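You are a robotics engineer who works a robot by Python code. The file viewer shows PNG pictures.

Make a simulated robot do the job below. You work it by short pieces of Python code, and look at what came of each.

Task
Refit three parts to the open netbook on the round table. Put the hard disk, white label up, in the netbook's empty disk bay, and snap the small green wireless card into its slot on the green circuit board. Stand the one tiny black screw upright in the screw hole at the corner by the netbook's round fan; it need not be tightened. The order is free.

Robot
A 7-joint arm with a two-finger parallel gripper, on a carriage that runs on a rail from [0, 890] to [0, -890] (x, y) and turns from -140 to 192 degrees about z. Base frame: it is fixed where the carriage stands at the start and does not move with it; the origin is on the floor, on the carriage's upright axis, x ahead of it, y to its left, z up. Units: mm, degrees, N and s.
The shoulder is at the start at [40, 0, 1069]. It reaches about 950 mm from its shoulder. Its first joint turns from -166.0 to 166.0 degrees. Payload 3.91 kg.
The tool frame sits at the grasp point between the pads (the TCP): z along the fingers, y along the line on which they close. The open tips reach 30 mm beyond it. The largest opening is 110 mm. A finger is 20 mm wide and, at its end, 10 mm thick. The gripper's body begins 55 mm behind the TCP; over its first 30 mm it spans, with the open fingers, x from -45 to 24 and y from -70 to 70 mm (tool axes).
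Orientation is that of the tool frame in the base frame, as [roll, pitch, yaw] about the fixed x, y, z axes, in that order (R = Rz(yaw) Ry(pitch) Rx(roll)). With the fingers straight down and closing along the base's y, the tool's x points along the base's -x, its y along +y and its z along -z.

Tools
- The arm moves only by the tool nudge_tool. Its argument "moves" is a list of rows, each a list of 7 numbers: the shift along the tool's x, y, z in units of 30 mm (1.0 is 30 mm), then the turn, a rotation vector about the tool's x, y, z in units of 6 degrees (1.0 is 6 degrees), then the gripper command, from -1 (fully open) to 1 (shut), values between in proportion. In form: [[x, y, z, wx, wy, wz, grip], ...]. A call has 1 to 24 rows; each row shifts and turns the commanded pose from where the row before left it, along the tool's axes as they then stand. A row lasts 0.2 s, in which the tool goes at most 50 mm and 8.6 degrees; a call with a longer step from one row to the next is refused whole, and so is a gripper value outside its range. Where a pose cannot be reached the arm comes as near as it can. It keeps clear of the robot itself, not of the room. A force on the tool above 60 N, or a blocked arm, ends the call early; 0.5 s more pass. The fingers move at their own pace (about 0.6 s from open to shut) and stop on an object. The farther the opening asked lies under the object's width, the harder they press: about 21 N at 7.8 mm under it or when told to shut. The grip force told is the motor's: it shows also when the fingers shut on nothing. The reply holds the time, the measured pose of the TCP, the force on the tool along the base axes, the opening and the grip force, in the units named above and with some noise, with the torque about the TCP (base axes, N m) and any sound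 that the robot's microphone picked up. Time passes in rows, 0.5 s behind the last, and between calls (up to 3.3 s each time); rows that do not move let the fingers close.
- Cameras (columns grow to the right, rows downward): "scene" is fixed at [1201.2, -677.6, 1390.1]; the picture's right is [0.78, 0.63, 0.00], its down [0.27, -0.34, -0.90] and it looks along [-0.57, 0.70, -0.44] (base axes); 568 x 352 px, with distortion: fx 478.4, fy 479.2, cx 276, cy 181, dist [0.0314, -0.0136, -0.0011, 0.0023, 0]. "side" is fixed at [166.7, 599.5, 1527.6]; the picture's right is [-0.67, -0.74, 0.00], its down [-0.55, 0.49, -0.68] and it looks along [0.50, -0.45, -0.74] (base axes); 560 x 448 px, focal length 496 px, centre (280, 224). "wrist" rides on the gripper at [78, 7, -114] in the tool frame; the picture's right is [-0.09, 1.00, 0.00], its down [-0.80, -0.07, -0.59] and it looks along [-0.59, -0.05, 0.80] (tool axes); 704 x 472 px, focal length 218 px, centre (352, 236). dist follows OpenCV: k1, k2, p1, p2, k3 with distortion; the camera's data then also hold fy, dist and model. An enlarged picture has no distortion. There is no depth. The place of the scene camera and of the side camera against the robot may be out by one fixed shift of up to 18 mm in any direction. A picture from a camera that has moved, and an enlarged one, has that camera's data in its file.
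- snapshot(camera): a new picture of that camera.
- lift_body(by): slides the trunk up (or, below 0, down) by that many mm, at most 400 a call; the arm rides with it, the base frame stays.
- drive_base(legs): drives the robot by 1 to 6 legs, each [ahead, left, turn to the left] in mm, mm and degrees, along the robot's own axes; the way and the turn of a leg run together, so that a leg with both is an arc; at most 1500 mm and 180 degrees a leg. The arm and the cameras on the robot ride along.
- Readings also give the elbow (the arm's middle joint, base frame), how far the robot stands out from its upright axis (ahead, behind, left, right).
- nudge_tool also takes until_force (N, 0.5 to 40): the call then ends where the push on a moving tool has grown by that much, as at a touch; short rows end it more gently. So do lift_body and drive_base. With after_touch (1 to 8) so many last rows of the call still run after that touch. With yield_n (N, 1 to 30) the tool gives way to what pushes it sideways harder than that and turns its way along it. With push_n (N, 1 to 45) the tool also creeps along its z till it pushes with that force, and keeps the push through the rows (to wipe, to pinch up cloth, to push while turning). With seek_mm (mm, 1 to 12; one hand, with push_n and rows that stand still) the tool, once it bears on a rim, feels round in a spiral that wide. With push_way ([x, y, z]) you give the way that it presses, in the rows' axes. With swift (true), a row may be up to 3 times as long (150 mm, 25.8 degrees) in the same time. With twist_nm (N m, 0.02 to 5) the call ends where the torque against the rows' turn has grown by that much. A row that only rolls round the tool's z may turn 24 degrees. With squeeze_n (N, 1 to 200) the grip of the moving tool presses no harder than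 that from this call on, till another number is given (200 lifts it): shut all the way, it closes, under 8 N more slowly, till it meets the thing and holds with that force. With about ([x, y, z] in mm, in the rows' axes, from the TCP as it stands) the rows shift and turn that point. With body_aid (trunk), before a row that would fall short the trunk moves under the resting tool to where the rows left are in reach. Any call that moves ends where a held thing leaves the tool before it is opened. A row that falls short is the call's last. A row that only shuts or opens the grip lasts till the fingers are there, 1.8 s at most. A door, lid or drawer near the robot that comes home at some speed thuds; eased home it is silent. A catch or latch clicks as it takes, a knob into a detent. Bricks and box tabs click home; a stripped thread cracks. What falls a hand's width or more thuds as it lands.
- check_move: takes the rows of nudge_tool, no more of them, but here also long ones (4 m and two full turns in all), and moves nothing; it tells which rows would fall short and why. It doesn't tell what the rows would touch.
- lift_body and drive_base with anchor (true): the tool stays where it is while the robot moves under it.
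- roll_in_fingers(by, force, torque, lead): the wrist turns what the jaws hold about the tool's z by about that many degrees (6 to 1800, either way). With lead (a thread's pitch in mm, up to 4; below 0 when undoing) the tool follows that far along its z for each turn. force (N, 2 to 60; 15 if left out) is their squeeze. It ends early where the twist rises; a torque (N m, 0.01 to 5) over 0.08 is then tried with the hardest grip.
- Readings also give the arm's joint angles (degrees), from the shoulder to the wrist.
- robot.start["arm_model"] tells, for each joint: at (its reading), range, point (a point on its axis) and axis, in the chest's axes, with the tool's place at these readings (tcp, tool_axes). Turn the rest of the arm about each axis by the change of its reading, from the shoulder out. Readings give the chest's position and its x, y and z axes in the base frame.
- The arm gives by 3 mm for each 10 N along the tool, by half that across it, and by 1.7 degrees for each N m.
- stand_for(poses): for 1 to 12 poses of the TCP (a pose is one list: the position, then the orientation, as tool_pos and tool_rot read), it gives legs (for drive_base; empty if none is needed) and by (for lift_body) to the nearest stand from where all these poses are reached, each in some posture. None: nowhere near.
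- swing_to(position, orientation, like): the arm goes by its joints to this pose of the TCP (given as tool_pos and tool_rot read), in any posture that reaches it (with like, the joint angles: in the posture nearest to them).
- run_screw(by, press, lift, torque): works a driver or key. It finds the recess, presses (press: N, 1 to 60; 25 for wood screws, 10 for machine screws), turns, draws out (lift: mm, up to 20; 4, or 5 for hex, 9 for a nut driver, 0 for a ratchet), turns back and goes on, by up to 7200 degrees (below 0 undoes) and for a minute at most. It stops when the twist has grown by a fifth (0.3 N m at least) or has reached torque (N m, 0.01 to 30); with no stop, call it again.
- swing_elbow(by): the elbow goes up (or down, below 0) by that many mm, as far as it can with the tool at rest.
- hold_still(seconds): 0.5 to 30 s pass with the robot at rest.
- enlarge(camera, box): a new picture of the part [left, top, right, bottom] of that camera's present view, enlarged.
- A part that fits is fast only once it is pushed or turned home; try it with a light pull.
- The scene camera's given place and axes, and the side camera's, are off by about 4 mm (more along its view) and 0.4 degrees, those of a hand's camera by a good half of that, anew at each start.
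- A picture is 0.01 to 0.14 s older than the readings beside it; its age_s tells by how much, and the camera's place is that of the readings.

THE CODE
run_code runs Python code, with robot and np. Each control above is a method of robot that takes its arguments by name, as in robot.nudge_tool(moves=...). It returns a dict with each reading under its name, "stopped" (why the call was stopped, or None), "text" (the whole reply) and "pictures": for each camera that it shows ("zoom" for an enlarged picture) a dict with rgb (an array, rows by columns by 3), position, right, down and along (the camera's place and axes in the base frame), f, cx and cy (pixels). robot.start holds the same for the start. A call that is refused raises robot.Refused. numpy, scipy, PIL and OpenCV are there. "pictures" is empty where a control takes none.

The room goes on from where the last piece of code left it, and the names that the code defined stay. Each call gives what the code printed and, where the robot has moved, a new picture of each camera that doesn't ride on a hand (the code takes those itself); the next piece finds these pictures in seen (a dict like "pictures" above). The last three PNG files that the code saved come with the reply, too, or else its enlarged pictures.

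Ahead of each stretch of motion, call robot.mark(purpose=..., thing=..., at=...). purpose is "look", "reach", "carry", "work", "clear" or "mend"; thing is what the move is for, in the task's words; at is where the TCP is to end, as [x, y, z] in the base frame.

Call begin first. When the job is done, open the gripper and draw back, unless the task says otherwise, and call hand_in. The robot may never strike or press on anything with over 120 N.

Request:
begin()

```text
The code runs in /workdir/runs/start0.
clock: 0.0
tool_pos: [440.9, -144.9, 1078.3]
tool_rot: [179.9, 0.0, -180.0]
wrist_force: [-0.5, 0.0, -0.6]
wrist_torque: [-0.04, 0.0, -0.01]
grip_width: 110.0
grasp_force: 0.0
joint angles: [20.4, 9.2, 0.5, 112.0, -0.1, 58.8, -19.9]
elbow: [131.0, -33.9, 1437.0]
trunk travel left (down, up): [-514.0, 76.0]
robot x, y, heading: [-1.7, -0.4, 0.1]
stands out: [494.0, 209.0, 1100.0, 1100.0]
chest position: [-0.1, -0.5, 1069.6]
chest axes: [[1.0, 0.0, 0.0], [0.0, 1.0, 0.0], [0.0, 0.0, 1.0]]
at 0 s; pictures: scene, side
```

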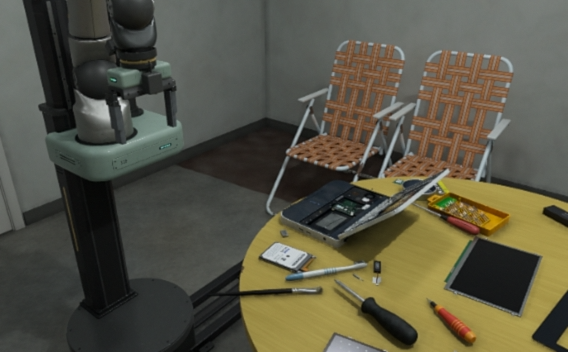

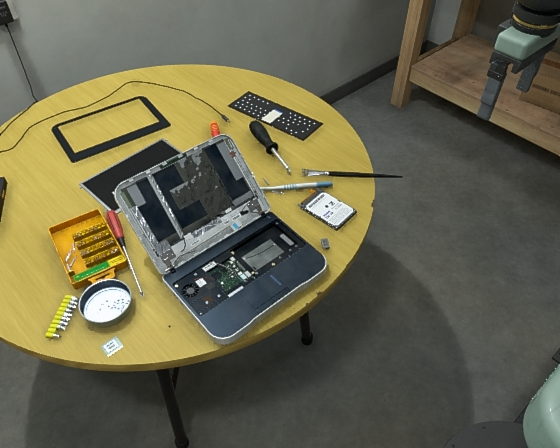

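```python
print(robot.start.keys())
print(robot.start['text'])
print(robot.start['arm_model'])
for k,v in robot.start['pictures'].items():
    print(k,{a:b for a,b in v.items() if a!='rgb'})
r1=robot.enlarge(camera='side',box=[150,190,350,350])
r2=robot.enlarge(camera='scene',box=[250,170,430,300])
r3=robot.enlarge(camera='side',box=[250,150,370,270])
for r in (r1,r2,r3):
    v=r['pictures']['zoom']; print(v['rgb'].shape,{a:b for a,b in v.items() if a!='rgb'})
```

```text
dict_keys(['stopped', 'text', 'clock', 'tool_pos', 'tool_rot', 'wrist_force', 'wrist_torque', 'grip_width', 'grasp_force', 'joint angles', 'elbow', 'trunk travel left (down, up)', 'robot x, y, heading', 'stands out', 'chest position', 'chest axes', 'pictures', 'arm_model'])
clock: 0.0
tool_pos: [440.9, -144.9, 1078.3]
tool_rot: [179.9, 0.0, -180.0]
wrist_force: [-0.5, 0.0, -0.6]
wrist_torque: [-0.04, 0.0, -0.01]
grip_width: 110.0
grasp_force: 0.0
joint angles: [20.4, 9.2, 0.5, 112.0, -0.1, 58.8, -19.9]
elbow: [131.0, -33.9, 1437.0]
trunk travel left (down, up): [-514.0, 76.0]
robot x, y, heading: [-1.7, -0.4, 0.1]
stands out: [494.0, 209.0, 1100.0, 1100.0]
chest position: [-0.1, -0.5, 1069.6]
chest axes: [[1.0, 0.0, 0.0], [0.0, 1.0, 0.0], [0.0, 0.0, 1.0]]
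{'at': [20.41, 9.23, 0.51, 112.02, -0.1, 58.75, -19.86], 'range': [[-164.0, 164.0], [-84.0, 118.0], [-147.0, 147.0], [2.0, 147.0], [-164.0, 164.0], [-115.0, 115.0], [-172.0, 172.0]], 'point': [[40.0, 0.0, -160.0], [40.0, 0.0, 0.0], [57.1, -6.4, 112.5], [132.2, -34.0, 369.0], [243.3, -74.1, 341.6], [440.1, -145.3, 214.6], [440.1, -145.3, 144.6]], 'axis': [[0.0, 0.0, -1.0], [0.3488, 0.9372, 0.0], [0.1504, -0.056, 0.987], [0.3406, 0.9402, 0.0014], [0.8041, -0.2905, -0.5187], [0.3397, 0.9405, 0.0], [0.0, 0.0, -1.0]], 'slides': [False, False, False, False, False, False, False], 'tcp': [440.1, -145.3, 9.6], 'tool_axes': [[-1.0, 0.0, 0.0], [0.0, 1.0, 0.0], [0.0, 0.0, -1.0]]}
scene {'position': array([1201.2, -677.6, 1390.1]), 'right': array([0.7772, 0.6292, 0.    ]), 'down': array([ 0.2748, -0.3395, -0.8996]), 'along': array([-0.566 ,  0.6992, -0.4368]), 'f': 478.4, 'cx': 276.0, 'cy': 181.0, 'fy': 479.2, 'dist': array([ 0.0314, -0.0136, -0.0011,  0.0023,  0.    ]), 'model': 'radial', 'age_s': 0.039}
wrist {'position': array([ 362.7, -138. , 1192.9]), 'right': array([ 8.720e-02,  9.962e-01, -7.000e-04]), 'down': array([ 0.8006, -0.0697,  0.5951]), 'along': array([ 0.5928, -0.0526, -0.8036]), 'f': 217.7, 'cx': 352.0, 'cy': 236.0, 'age_s': 0.045}
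side {'position': array([ 166.7,  599.5, 1527.6]), 'right': array([-0.6672, -0.7449,  0.    ]), 'down': array([-0.5476,  0.4905, -0.6779]), 'along': array([ 0.5049, -0.4523, -0.7352]), 'f': 495.8, 'cx': 280.0, 'cy': 224.0, 'age_s': 0.047}
(448, 560, 3) {'position': array([ 166.7,  599.5, 1527.6]), 'right': array([-0.6672, -0.7449,  0.    ]), 'down': array([-0.5476,  0.4905, -0.6779]), 'along': array([ 0.5049, -0.4523, -0.7352]), 'f': 1388.2, 'cx': 364.0, 'cy': 95.2, 'age_s': 0.047}
(351, 568, 3) {'position': array([1201.2, -677.6, 1390.1]), 'right': array([0.7772, 0.6292, 0.    ]), 'down': array([ 0.2748, -0.3395, -0.8996]), 'along': array([-0.566 ,  0.6992, -0.4368]), 'f': 1295.3, 'cx': 111.7, 'cy': 29.6, 'age_s': 0.039}
(448, 560, 3) {'position': array([ 166.7,  599.5, 1527.6]), 'right': array([-0.6672, -0.7449,  0.    ]), 'down': array([-0.5476,  0.4905, -0.6779]), 'along': array([ 0.5049, -0.4523, -0.7352]), 'f': 1850.9, 'cx': 168.0, 'cy': 276.3, 'age_s': 0.047}
at 0 s; pictures: 002_zoom.png, 003_zoom.png, 004_zoom.png
```

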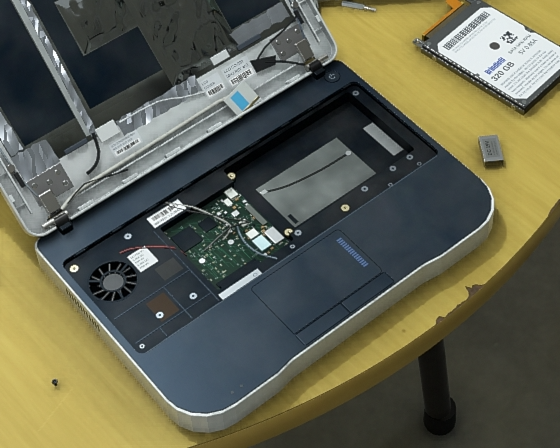

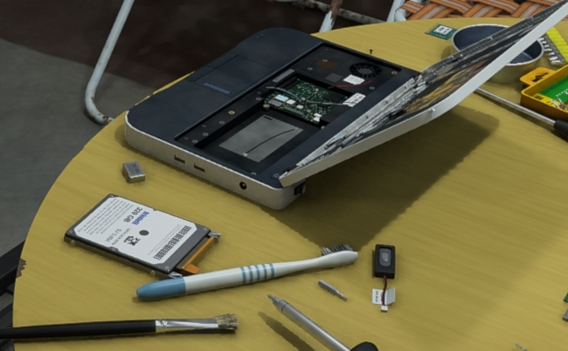

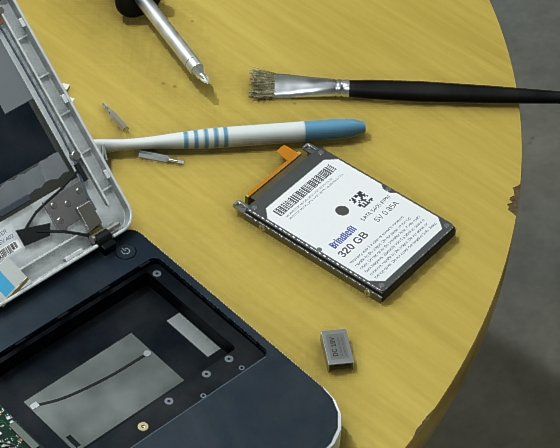

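```python
from PIL import Image
import cv2
Z={}
def zoom(name,cam,box,scale=2):
    r=robot.enlarge(camera=cam,box=box)
    v=r['pictures']['zoom']; Z[name]=v
    im=Image.fromarray(v['rgb'])
    if scale!=1: im=im.resize((int(im.width*scale),int(im.height*scale)),Image.LANCZOS)
    im.save(name+'.png')
    print(name,v['rgb'].shape,v['f'],v['cx'],v['cy'])
    return v
zoom('s_bay','side',[225,213,315,285])
zoom('s_board','side',[170,245,260,317])
zoom('s_card','side',[95,300,185,372])
```

```text
s_bay (448, 560, 3) 3084.9 342.2 68.4
s_board (448, 560, 3) 3084.9 684.4 -130.7
s_card (448, 560, 3) 3084.9 1151.1 -472.9
at 0 s; pictures: s_bay.png, s_board.png, s_card.png
```

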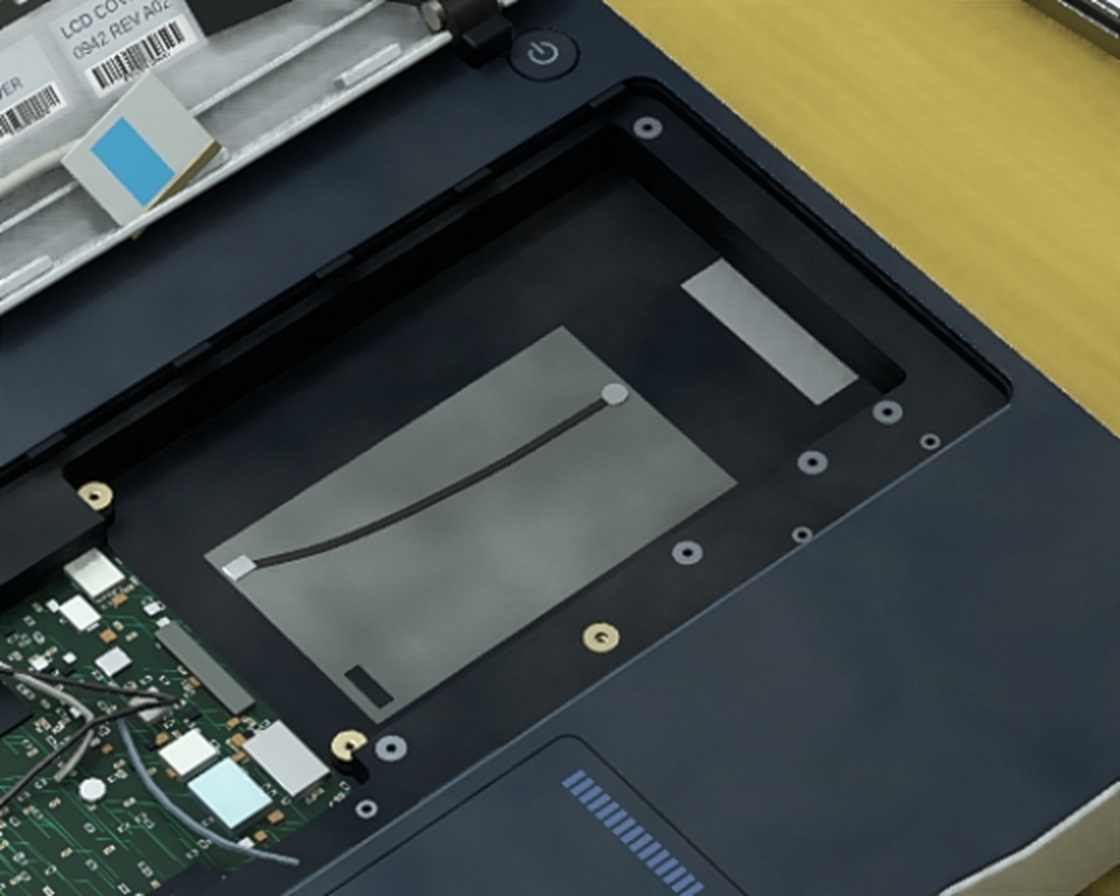

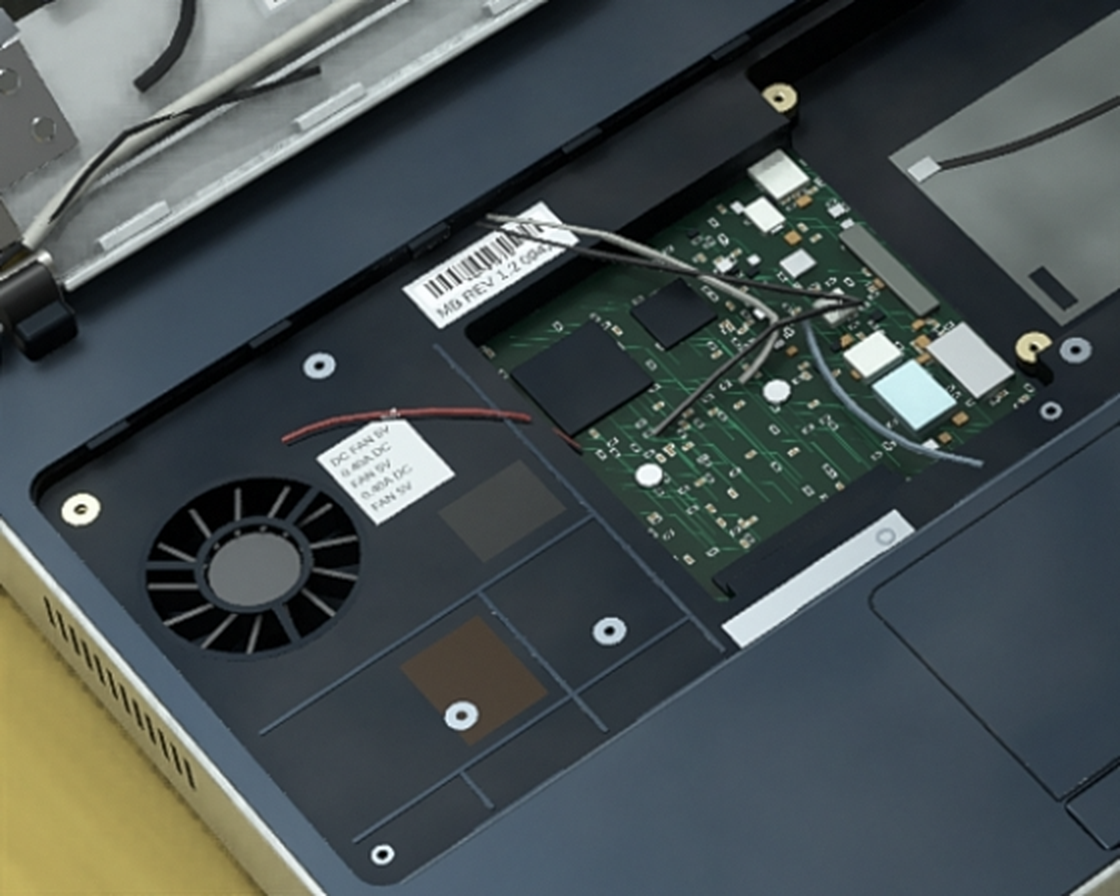

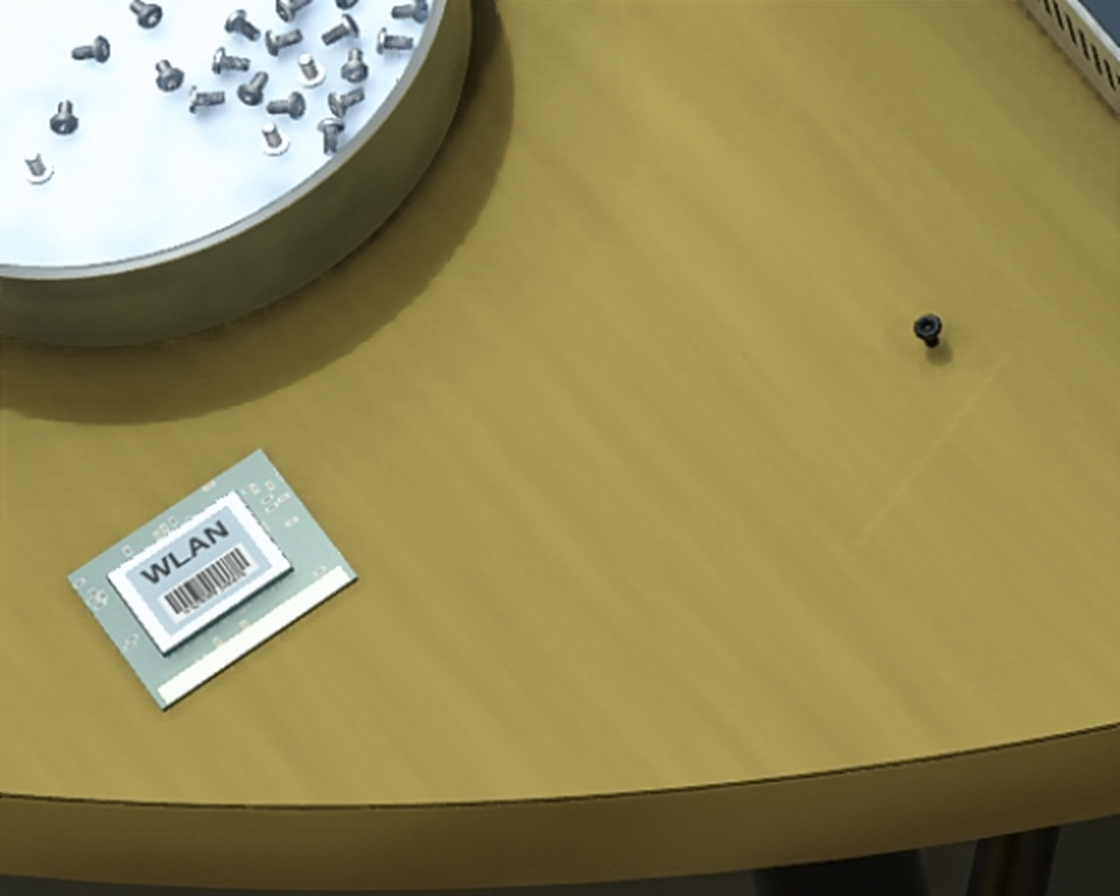

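```python
zoom('c_bay','scene',[295,182,390,241])
zoom('c_card','scene',[345,160,440,219])
zoom('c_disk','scene',[245,225,340,284])
```

```text
c_bay (351, 568, 3) 2853.2 -111.3 -6.0
c_card (351, 568, 3) 2857.2 -408.8 124.7
c_disk (351, 568, 3) 2849.3 186.1 -261.4
at 0 s; pictures: c_bay.png, c_card.png, c_disk.png
```

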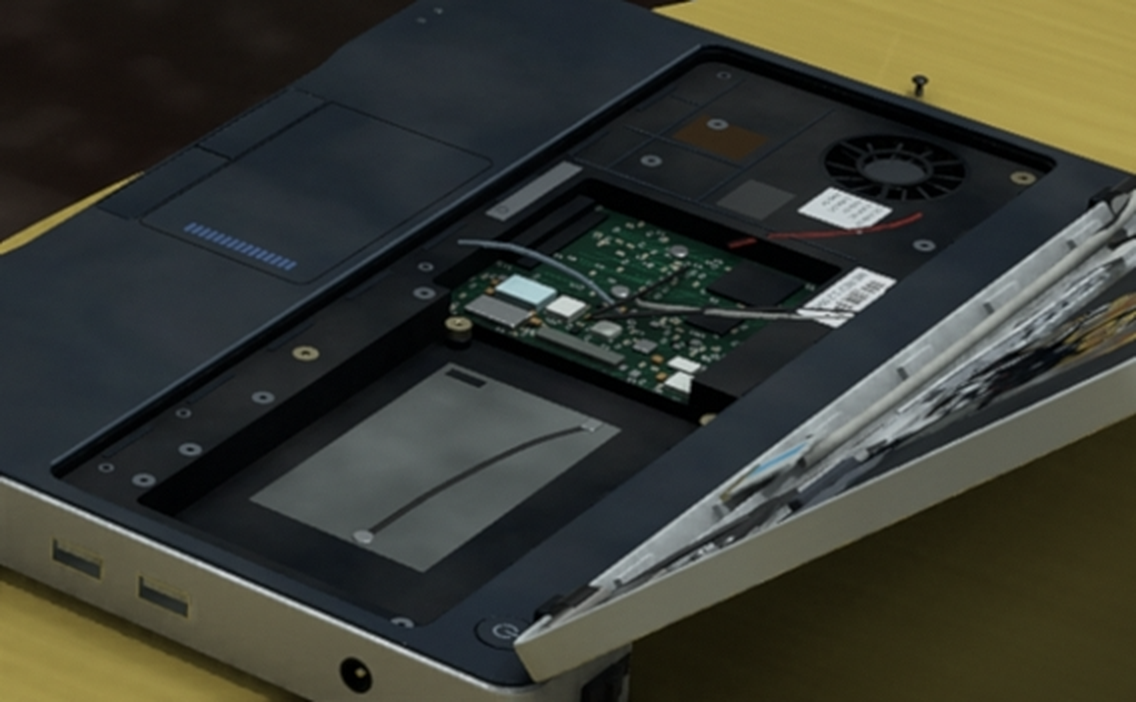

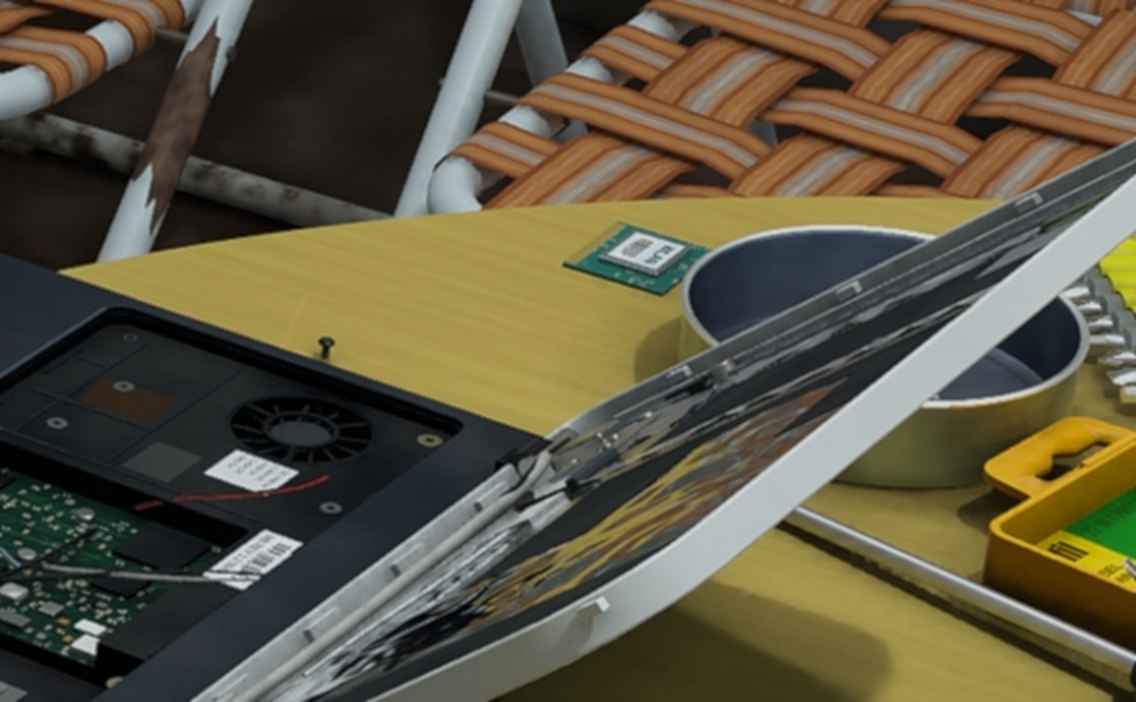

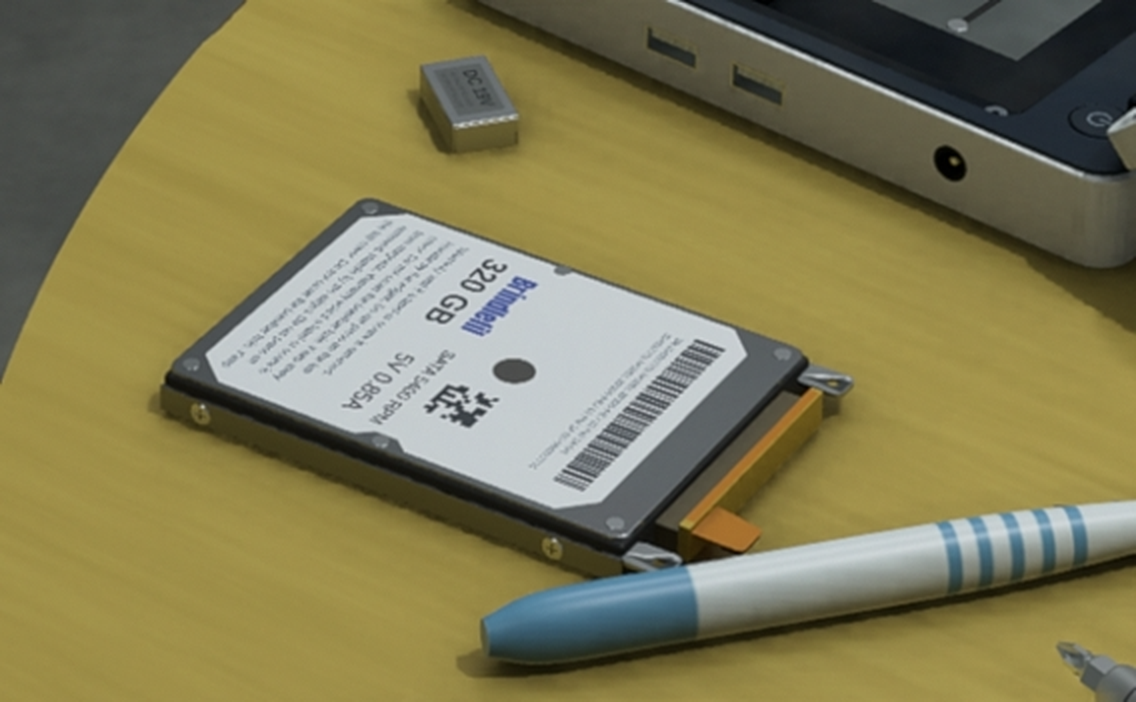

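```python
np.set_printoptions(precision=2,suppress=True,linewidth=160)
def ray(v,u,w,s=1):
    # u,w: continuous pixel coords in an image scaled by s
    u=u/s; w=w/s
    d=np.array(v['along'])+np.array(v['right'])*(u-v['cx'])/v['f']+np.array(v['down'])*(w-v['cy'])/v.get('fy',v['f'])
    return np.array(v['position'],float),d/np.linalg.norm(d)
def tri(rays):
    A=np.zeros((3,3));b=np.zeros(3)
    for o,d in rays:
        M=np.eye(3)-np.outer(d,d);A+=M;b+=M@o
    p=np.linalg.solve(A,b)
    return p,[ (np.eye(3)-np.outer(d,d))@(p-o) for o,d in rays]
def onz(v,u,w,z,s=1):
    o,d=ray(v,u,w,s); return o+d*(z-o[2])/d[2]
def proj(v,p,s=1):
    q=np.array(p,float)-v['position']
    a=q@v['along']
    return np.stack([(v['cx']+v['f']*(q@v['right'])/a)*s,(v['cy']+v.get('fy',v['f'])*(q@v['down'])/a)*s],-1)
F={
'hole':[('s_board',80.5,509.5),('c_bay',1022,178)],
'b1':[('s_board',318.5,365.5),('c_bay',924,245.5)],
'b2':[('s_board',461,715.5),('c_bay',717,124)],
'b3':[('s_board',609,631),('c_bay',651,160.5)],
'b4':[('s_board',382,854.5),('c_bay',723.5,75)],
'postF':[('s_bay',348.5,746),('c_bay',458,324)],
'postB':[('s_bay',94.5,496),('c_bay',711,420)],
'b5':[('s_bay',391,748),('c_bay',424,293)],
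'b6':[('s_bay',366,808.5),('c_bay',426,267)],
'b7':[('s_bay',601,637),('c_bay',305.5,353.5)],
'b8':[('s_bay',687.5,552.5),('c_bay',262.5,397.5)],
'b9':[('s_bay',812.5,462.5),('c_bay',190,449.5)],
'b10':[('s_bay',887.5,412),('c_bay',143.5,480)],
'b11':[('s_bay',930,441.5),('c_bay',106,467.5)],
'b12':[('s_bay',802,535),('c_bay',183.5,413)],
'b13':[('s_bay',647.5,127.5),('c_bay',402,625)],
'foil1':[('s_bay',562,326),('c_bay',417,572)],
'foil2':[('s_bay',738,483),('c_bay',249,498)],
'foil3':[('s_bay',379,724),('c_bay',447,362)],
'foil4':[('s_bay',204,555),('c_bay',622,427)],
'st1':[('s_board',649.5,474.5),('c_bay',679,251)],
'st2':[('s_board',776.5,391),('c_bay',620,291)],
'screwhead':[('s_card',928,326),('c_card',326,341)],
'screwtip':[('s_card',932,345),('c_card',326,357)],
'card1':[('s_card',357,578),('c_card',563,264)],
'card2':[('s_card',164,709),('c_card',620,221)],
'card3':[('s_card',260,449),('c_card',662,293)],
}
P={}
for k,obs in F.items():
    p,e=tri([ray(Z[n],u,w,2) for n,u,w in obs]); P[k]=p
    print(k,p,e[0])
zoom('s_disk','side',[283,173,373,245])
w=robot.snapshot(camera='wrist')['pictures']['wrist']; Z['w0']=w
Image.fromarray(w['rgb']).resize((1408,944),Image.LANCZOS).save('w0.png')
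```

```text
hole [695.11 388.3  783.29] [4.24 3.16 2.07]
b1 [693.23 346.69 783.03] [4.08 3.06 1.81]
b2 [627.62 368.15 783.77] [4.11 3.12 1.54]
b3 [625.03 343.47 783.58] [4.01 3.06 1.38]
b4 [616.13 390.33 784.06] [4.19 3.17 1.6 ]
postF [626.51 261.99 777.27] [3.57 2.76 0.92]
postB [691.17 260.22 777.21] [3.62 2.76 1.25]
b5 [618.47 260.13 783.05] [3.61 2.8  0.89]
b6 [612.35 270.21 783.12] [3.65 2.83 0.91]
b7 [613.12 222.44 782.75] [3.42 2.67 0.67]
b8 [616.57 201.44 782.61] [3.33 2.61 0.59]
b9 [616.91 174.64 782.36] [3.22 2.53 0.48]
b10 [616.54 158.73 782.27] [3.13 2.46 0.41]
b11 [607.57 157.94 782.33] [3.1  2.45 0.36]
b12 [607.21 185.87 782.53] [3.26 2.56 0.48]
b13 [688.48 145.85 781.6 ] [3.35 2.6  0.73]
foil1 [671.55 178.87 771.48] [2.96 2.31 0.68]
foil2 [628.08 180.42 772.03] [3.36 2.63 0.57]
foil3 [629.45 253.64 772.5 ] [3.51 2.72 0.88]
foil4 [673.74 252.87 772.48] [3.84 2.94 1.19]
st1 [647.06 319.89 777.57] [3.97 3.03 1.38]
st2 [646.42 296.15 777.47] [3.84 2.94 1.23]
screwhead [640.53 441.94 769.96] [4.42 3.31 2.03]
screwtip [640.53 442.36 765.44] [4.57 3.42 2.09]
card1 [662.43 521.53 766.35] [4.82 3.54 2.72]
card2 [662.64 551.13 766.87] [5.15 3.77 3.05]
card3 [689.04 521.43 766.54] [4.77 3.49 2.86]
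s_disk (448, 560, 3) 3084.9 -18.7 317.3
at 0 s; pictures: s_disk.png, w0.png
```

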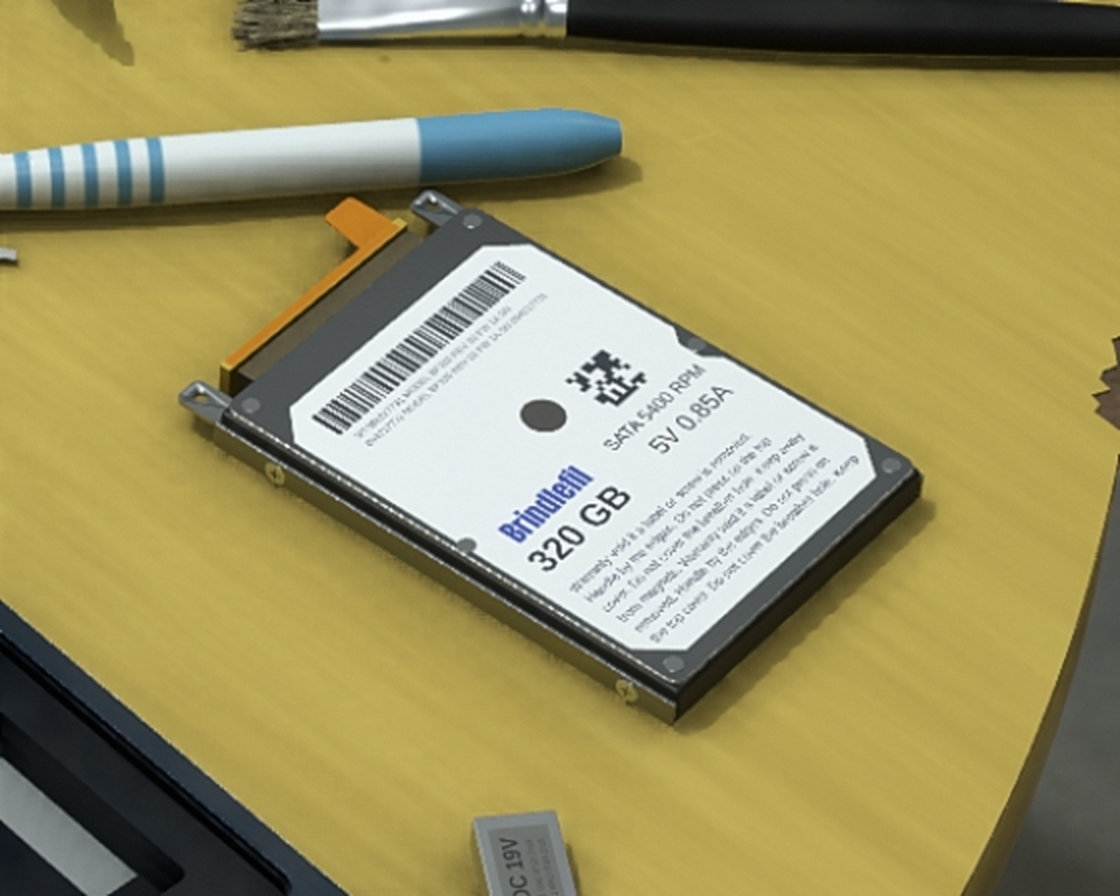

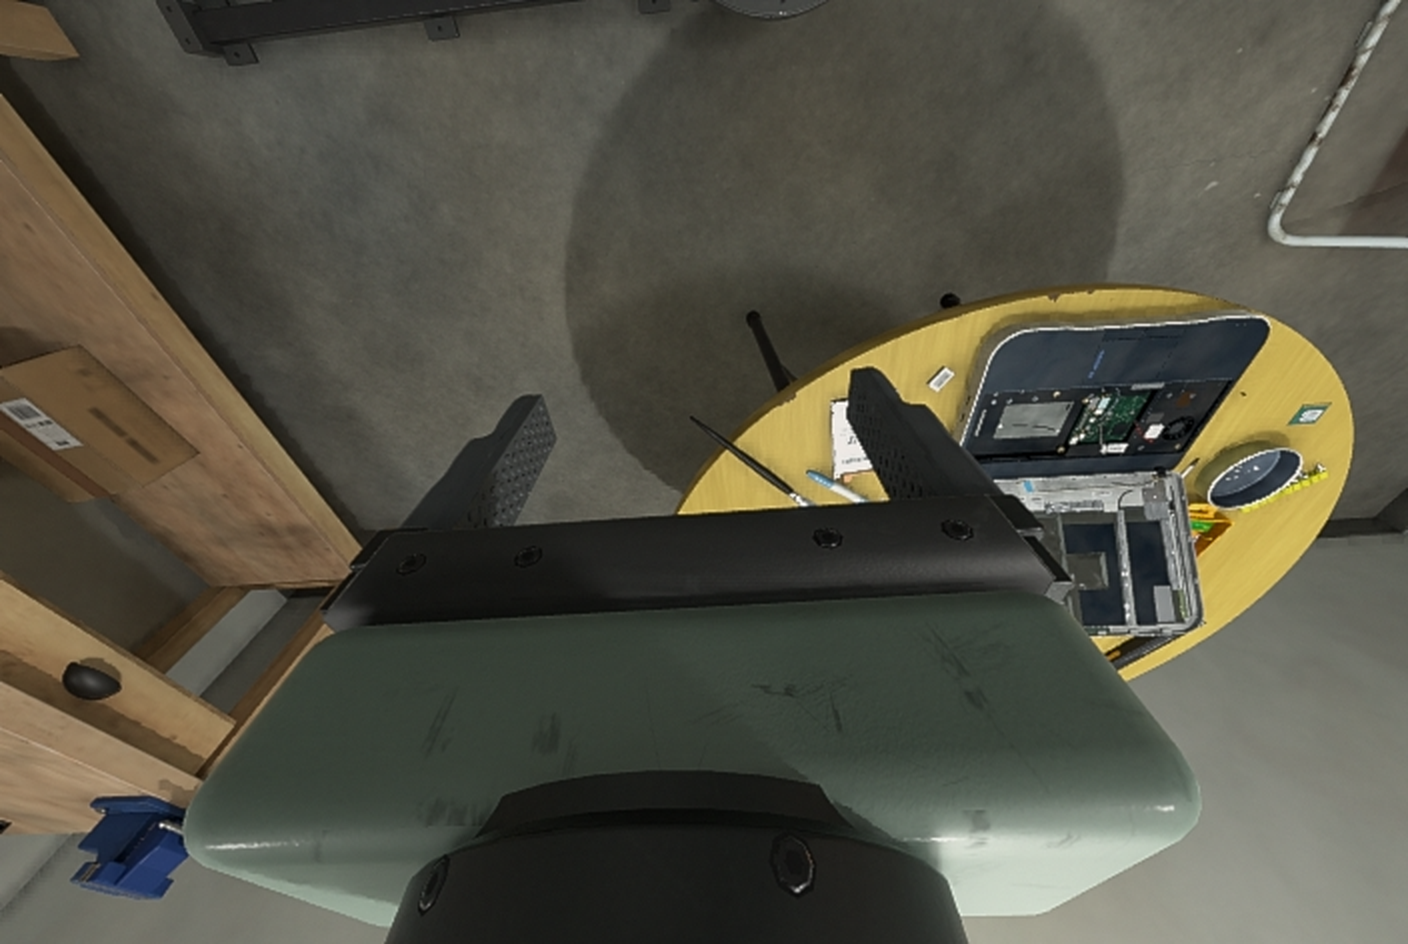

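```python
zoom('w0_nb','wrist',[470,160,670,294])
zoom('w0_fing','wrist',[200,150,500,351])
zoom('c_grip','scene',[85,45,205,165])
print(robot.snapshot(camera='wrist')['text'])
```

```text
w0_nb (472, 704, 3) 766.3 -415.4 267.7
w0_fing (472, 704, 3) 510.9 356.7 202.0
c_grip (351, 568, 3) 1405.0 667.9 397.3
taken
at 0 s; pictures: w0_nb.png, w0_fing.png, c_grip.png
```

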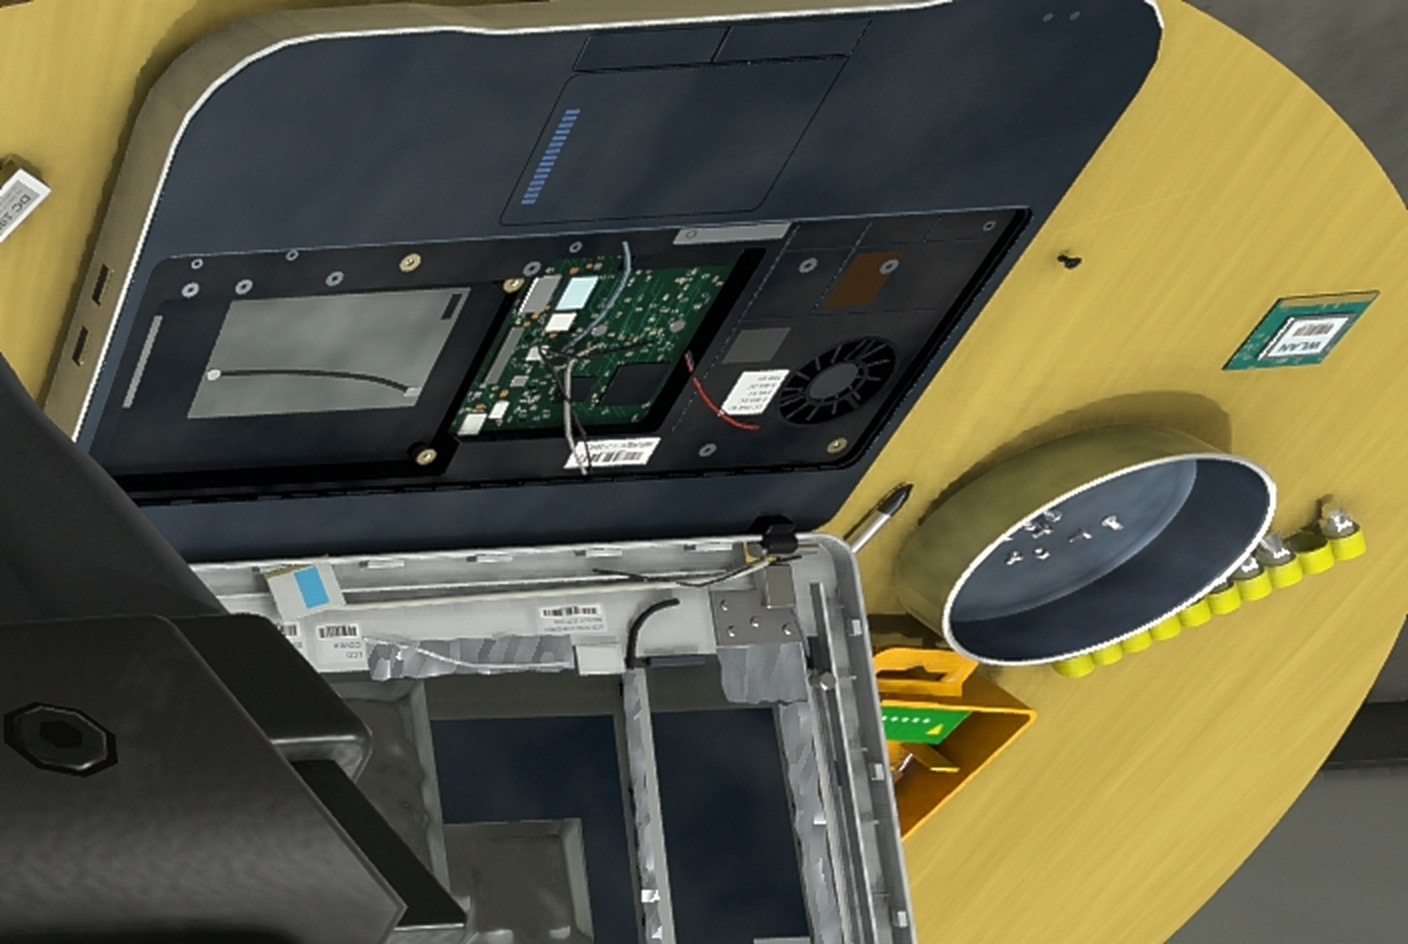

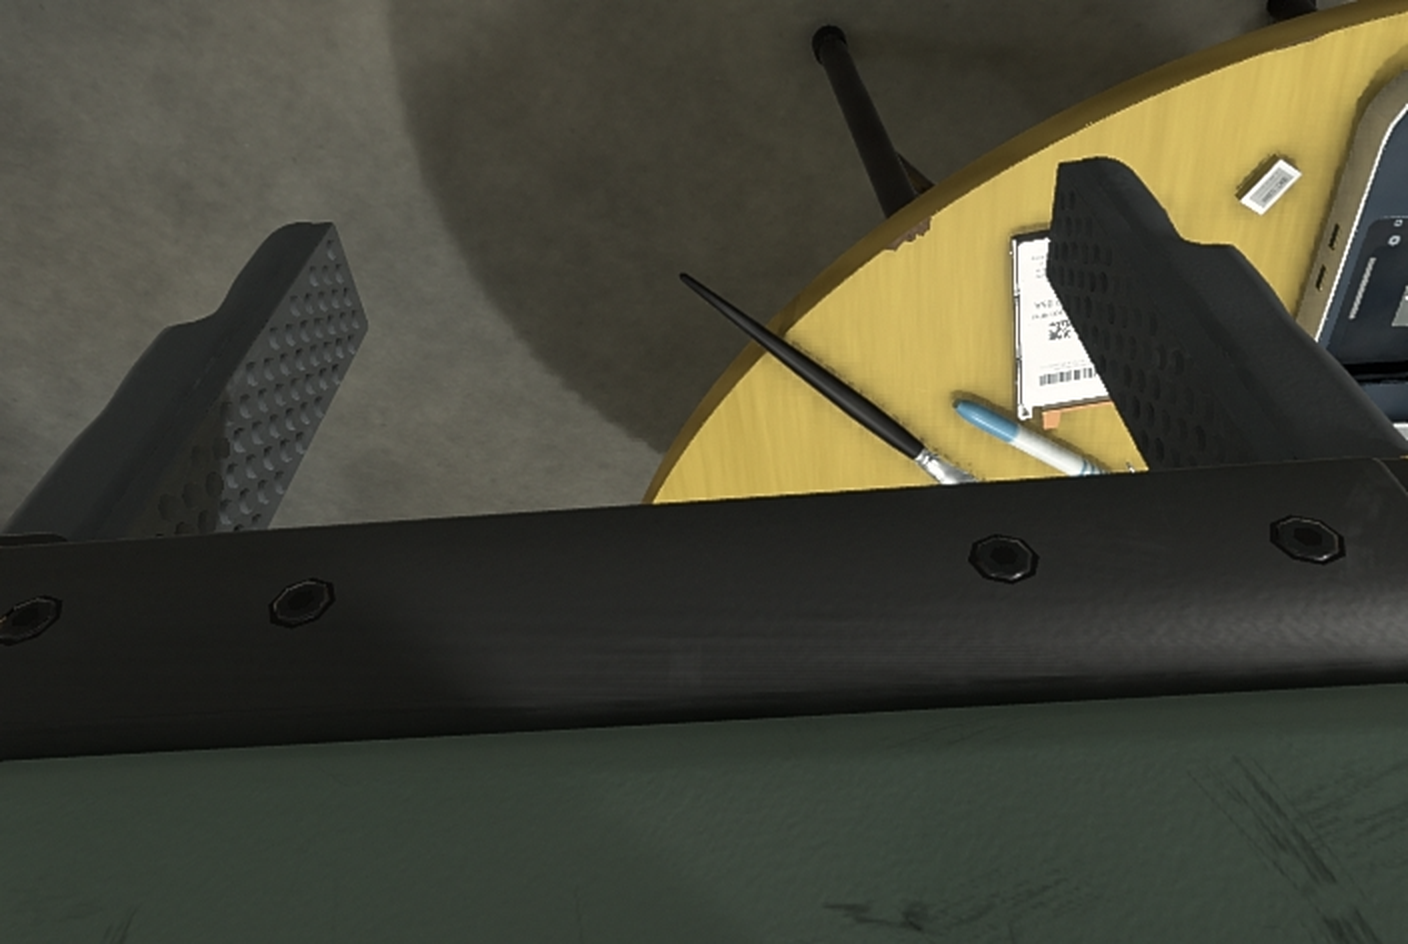

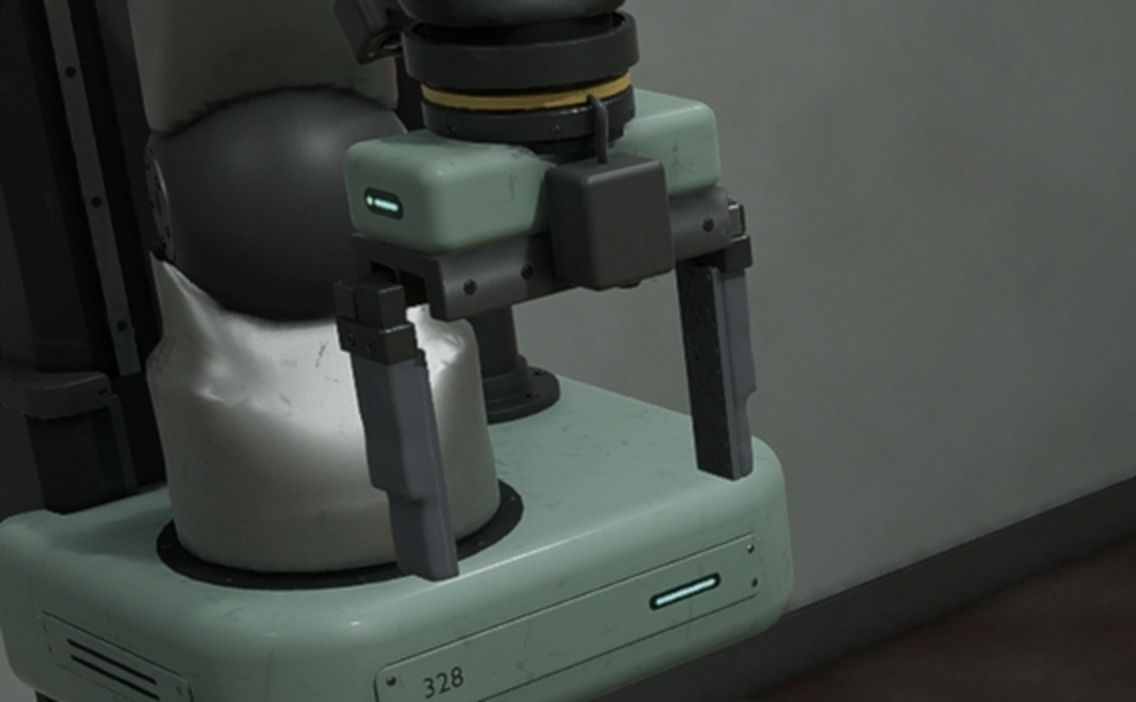

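```python
zoom('s_grip','side',[465,55,560,131])
zoom('w0_a','wrist',[480,180,598,259])
zoom('w0_b','wrist',[555,175,673,254])
```

```text
s_grip (448, 560, 3) 2922.6 -1090.5 996.2
w0_a (472, 704, 3) 1298.9 -763.7 334.4
w0_b (472, 704, 3) 1298.9 -1211.1 364.3
at 0 s; pictures: s_grip.png, w0_a.png, w0_b.png
```

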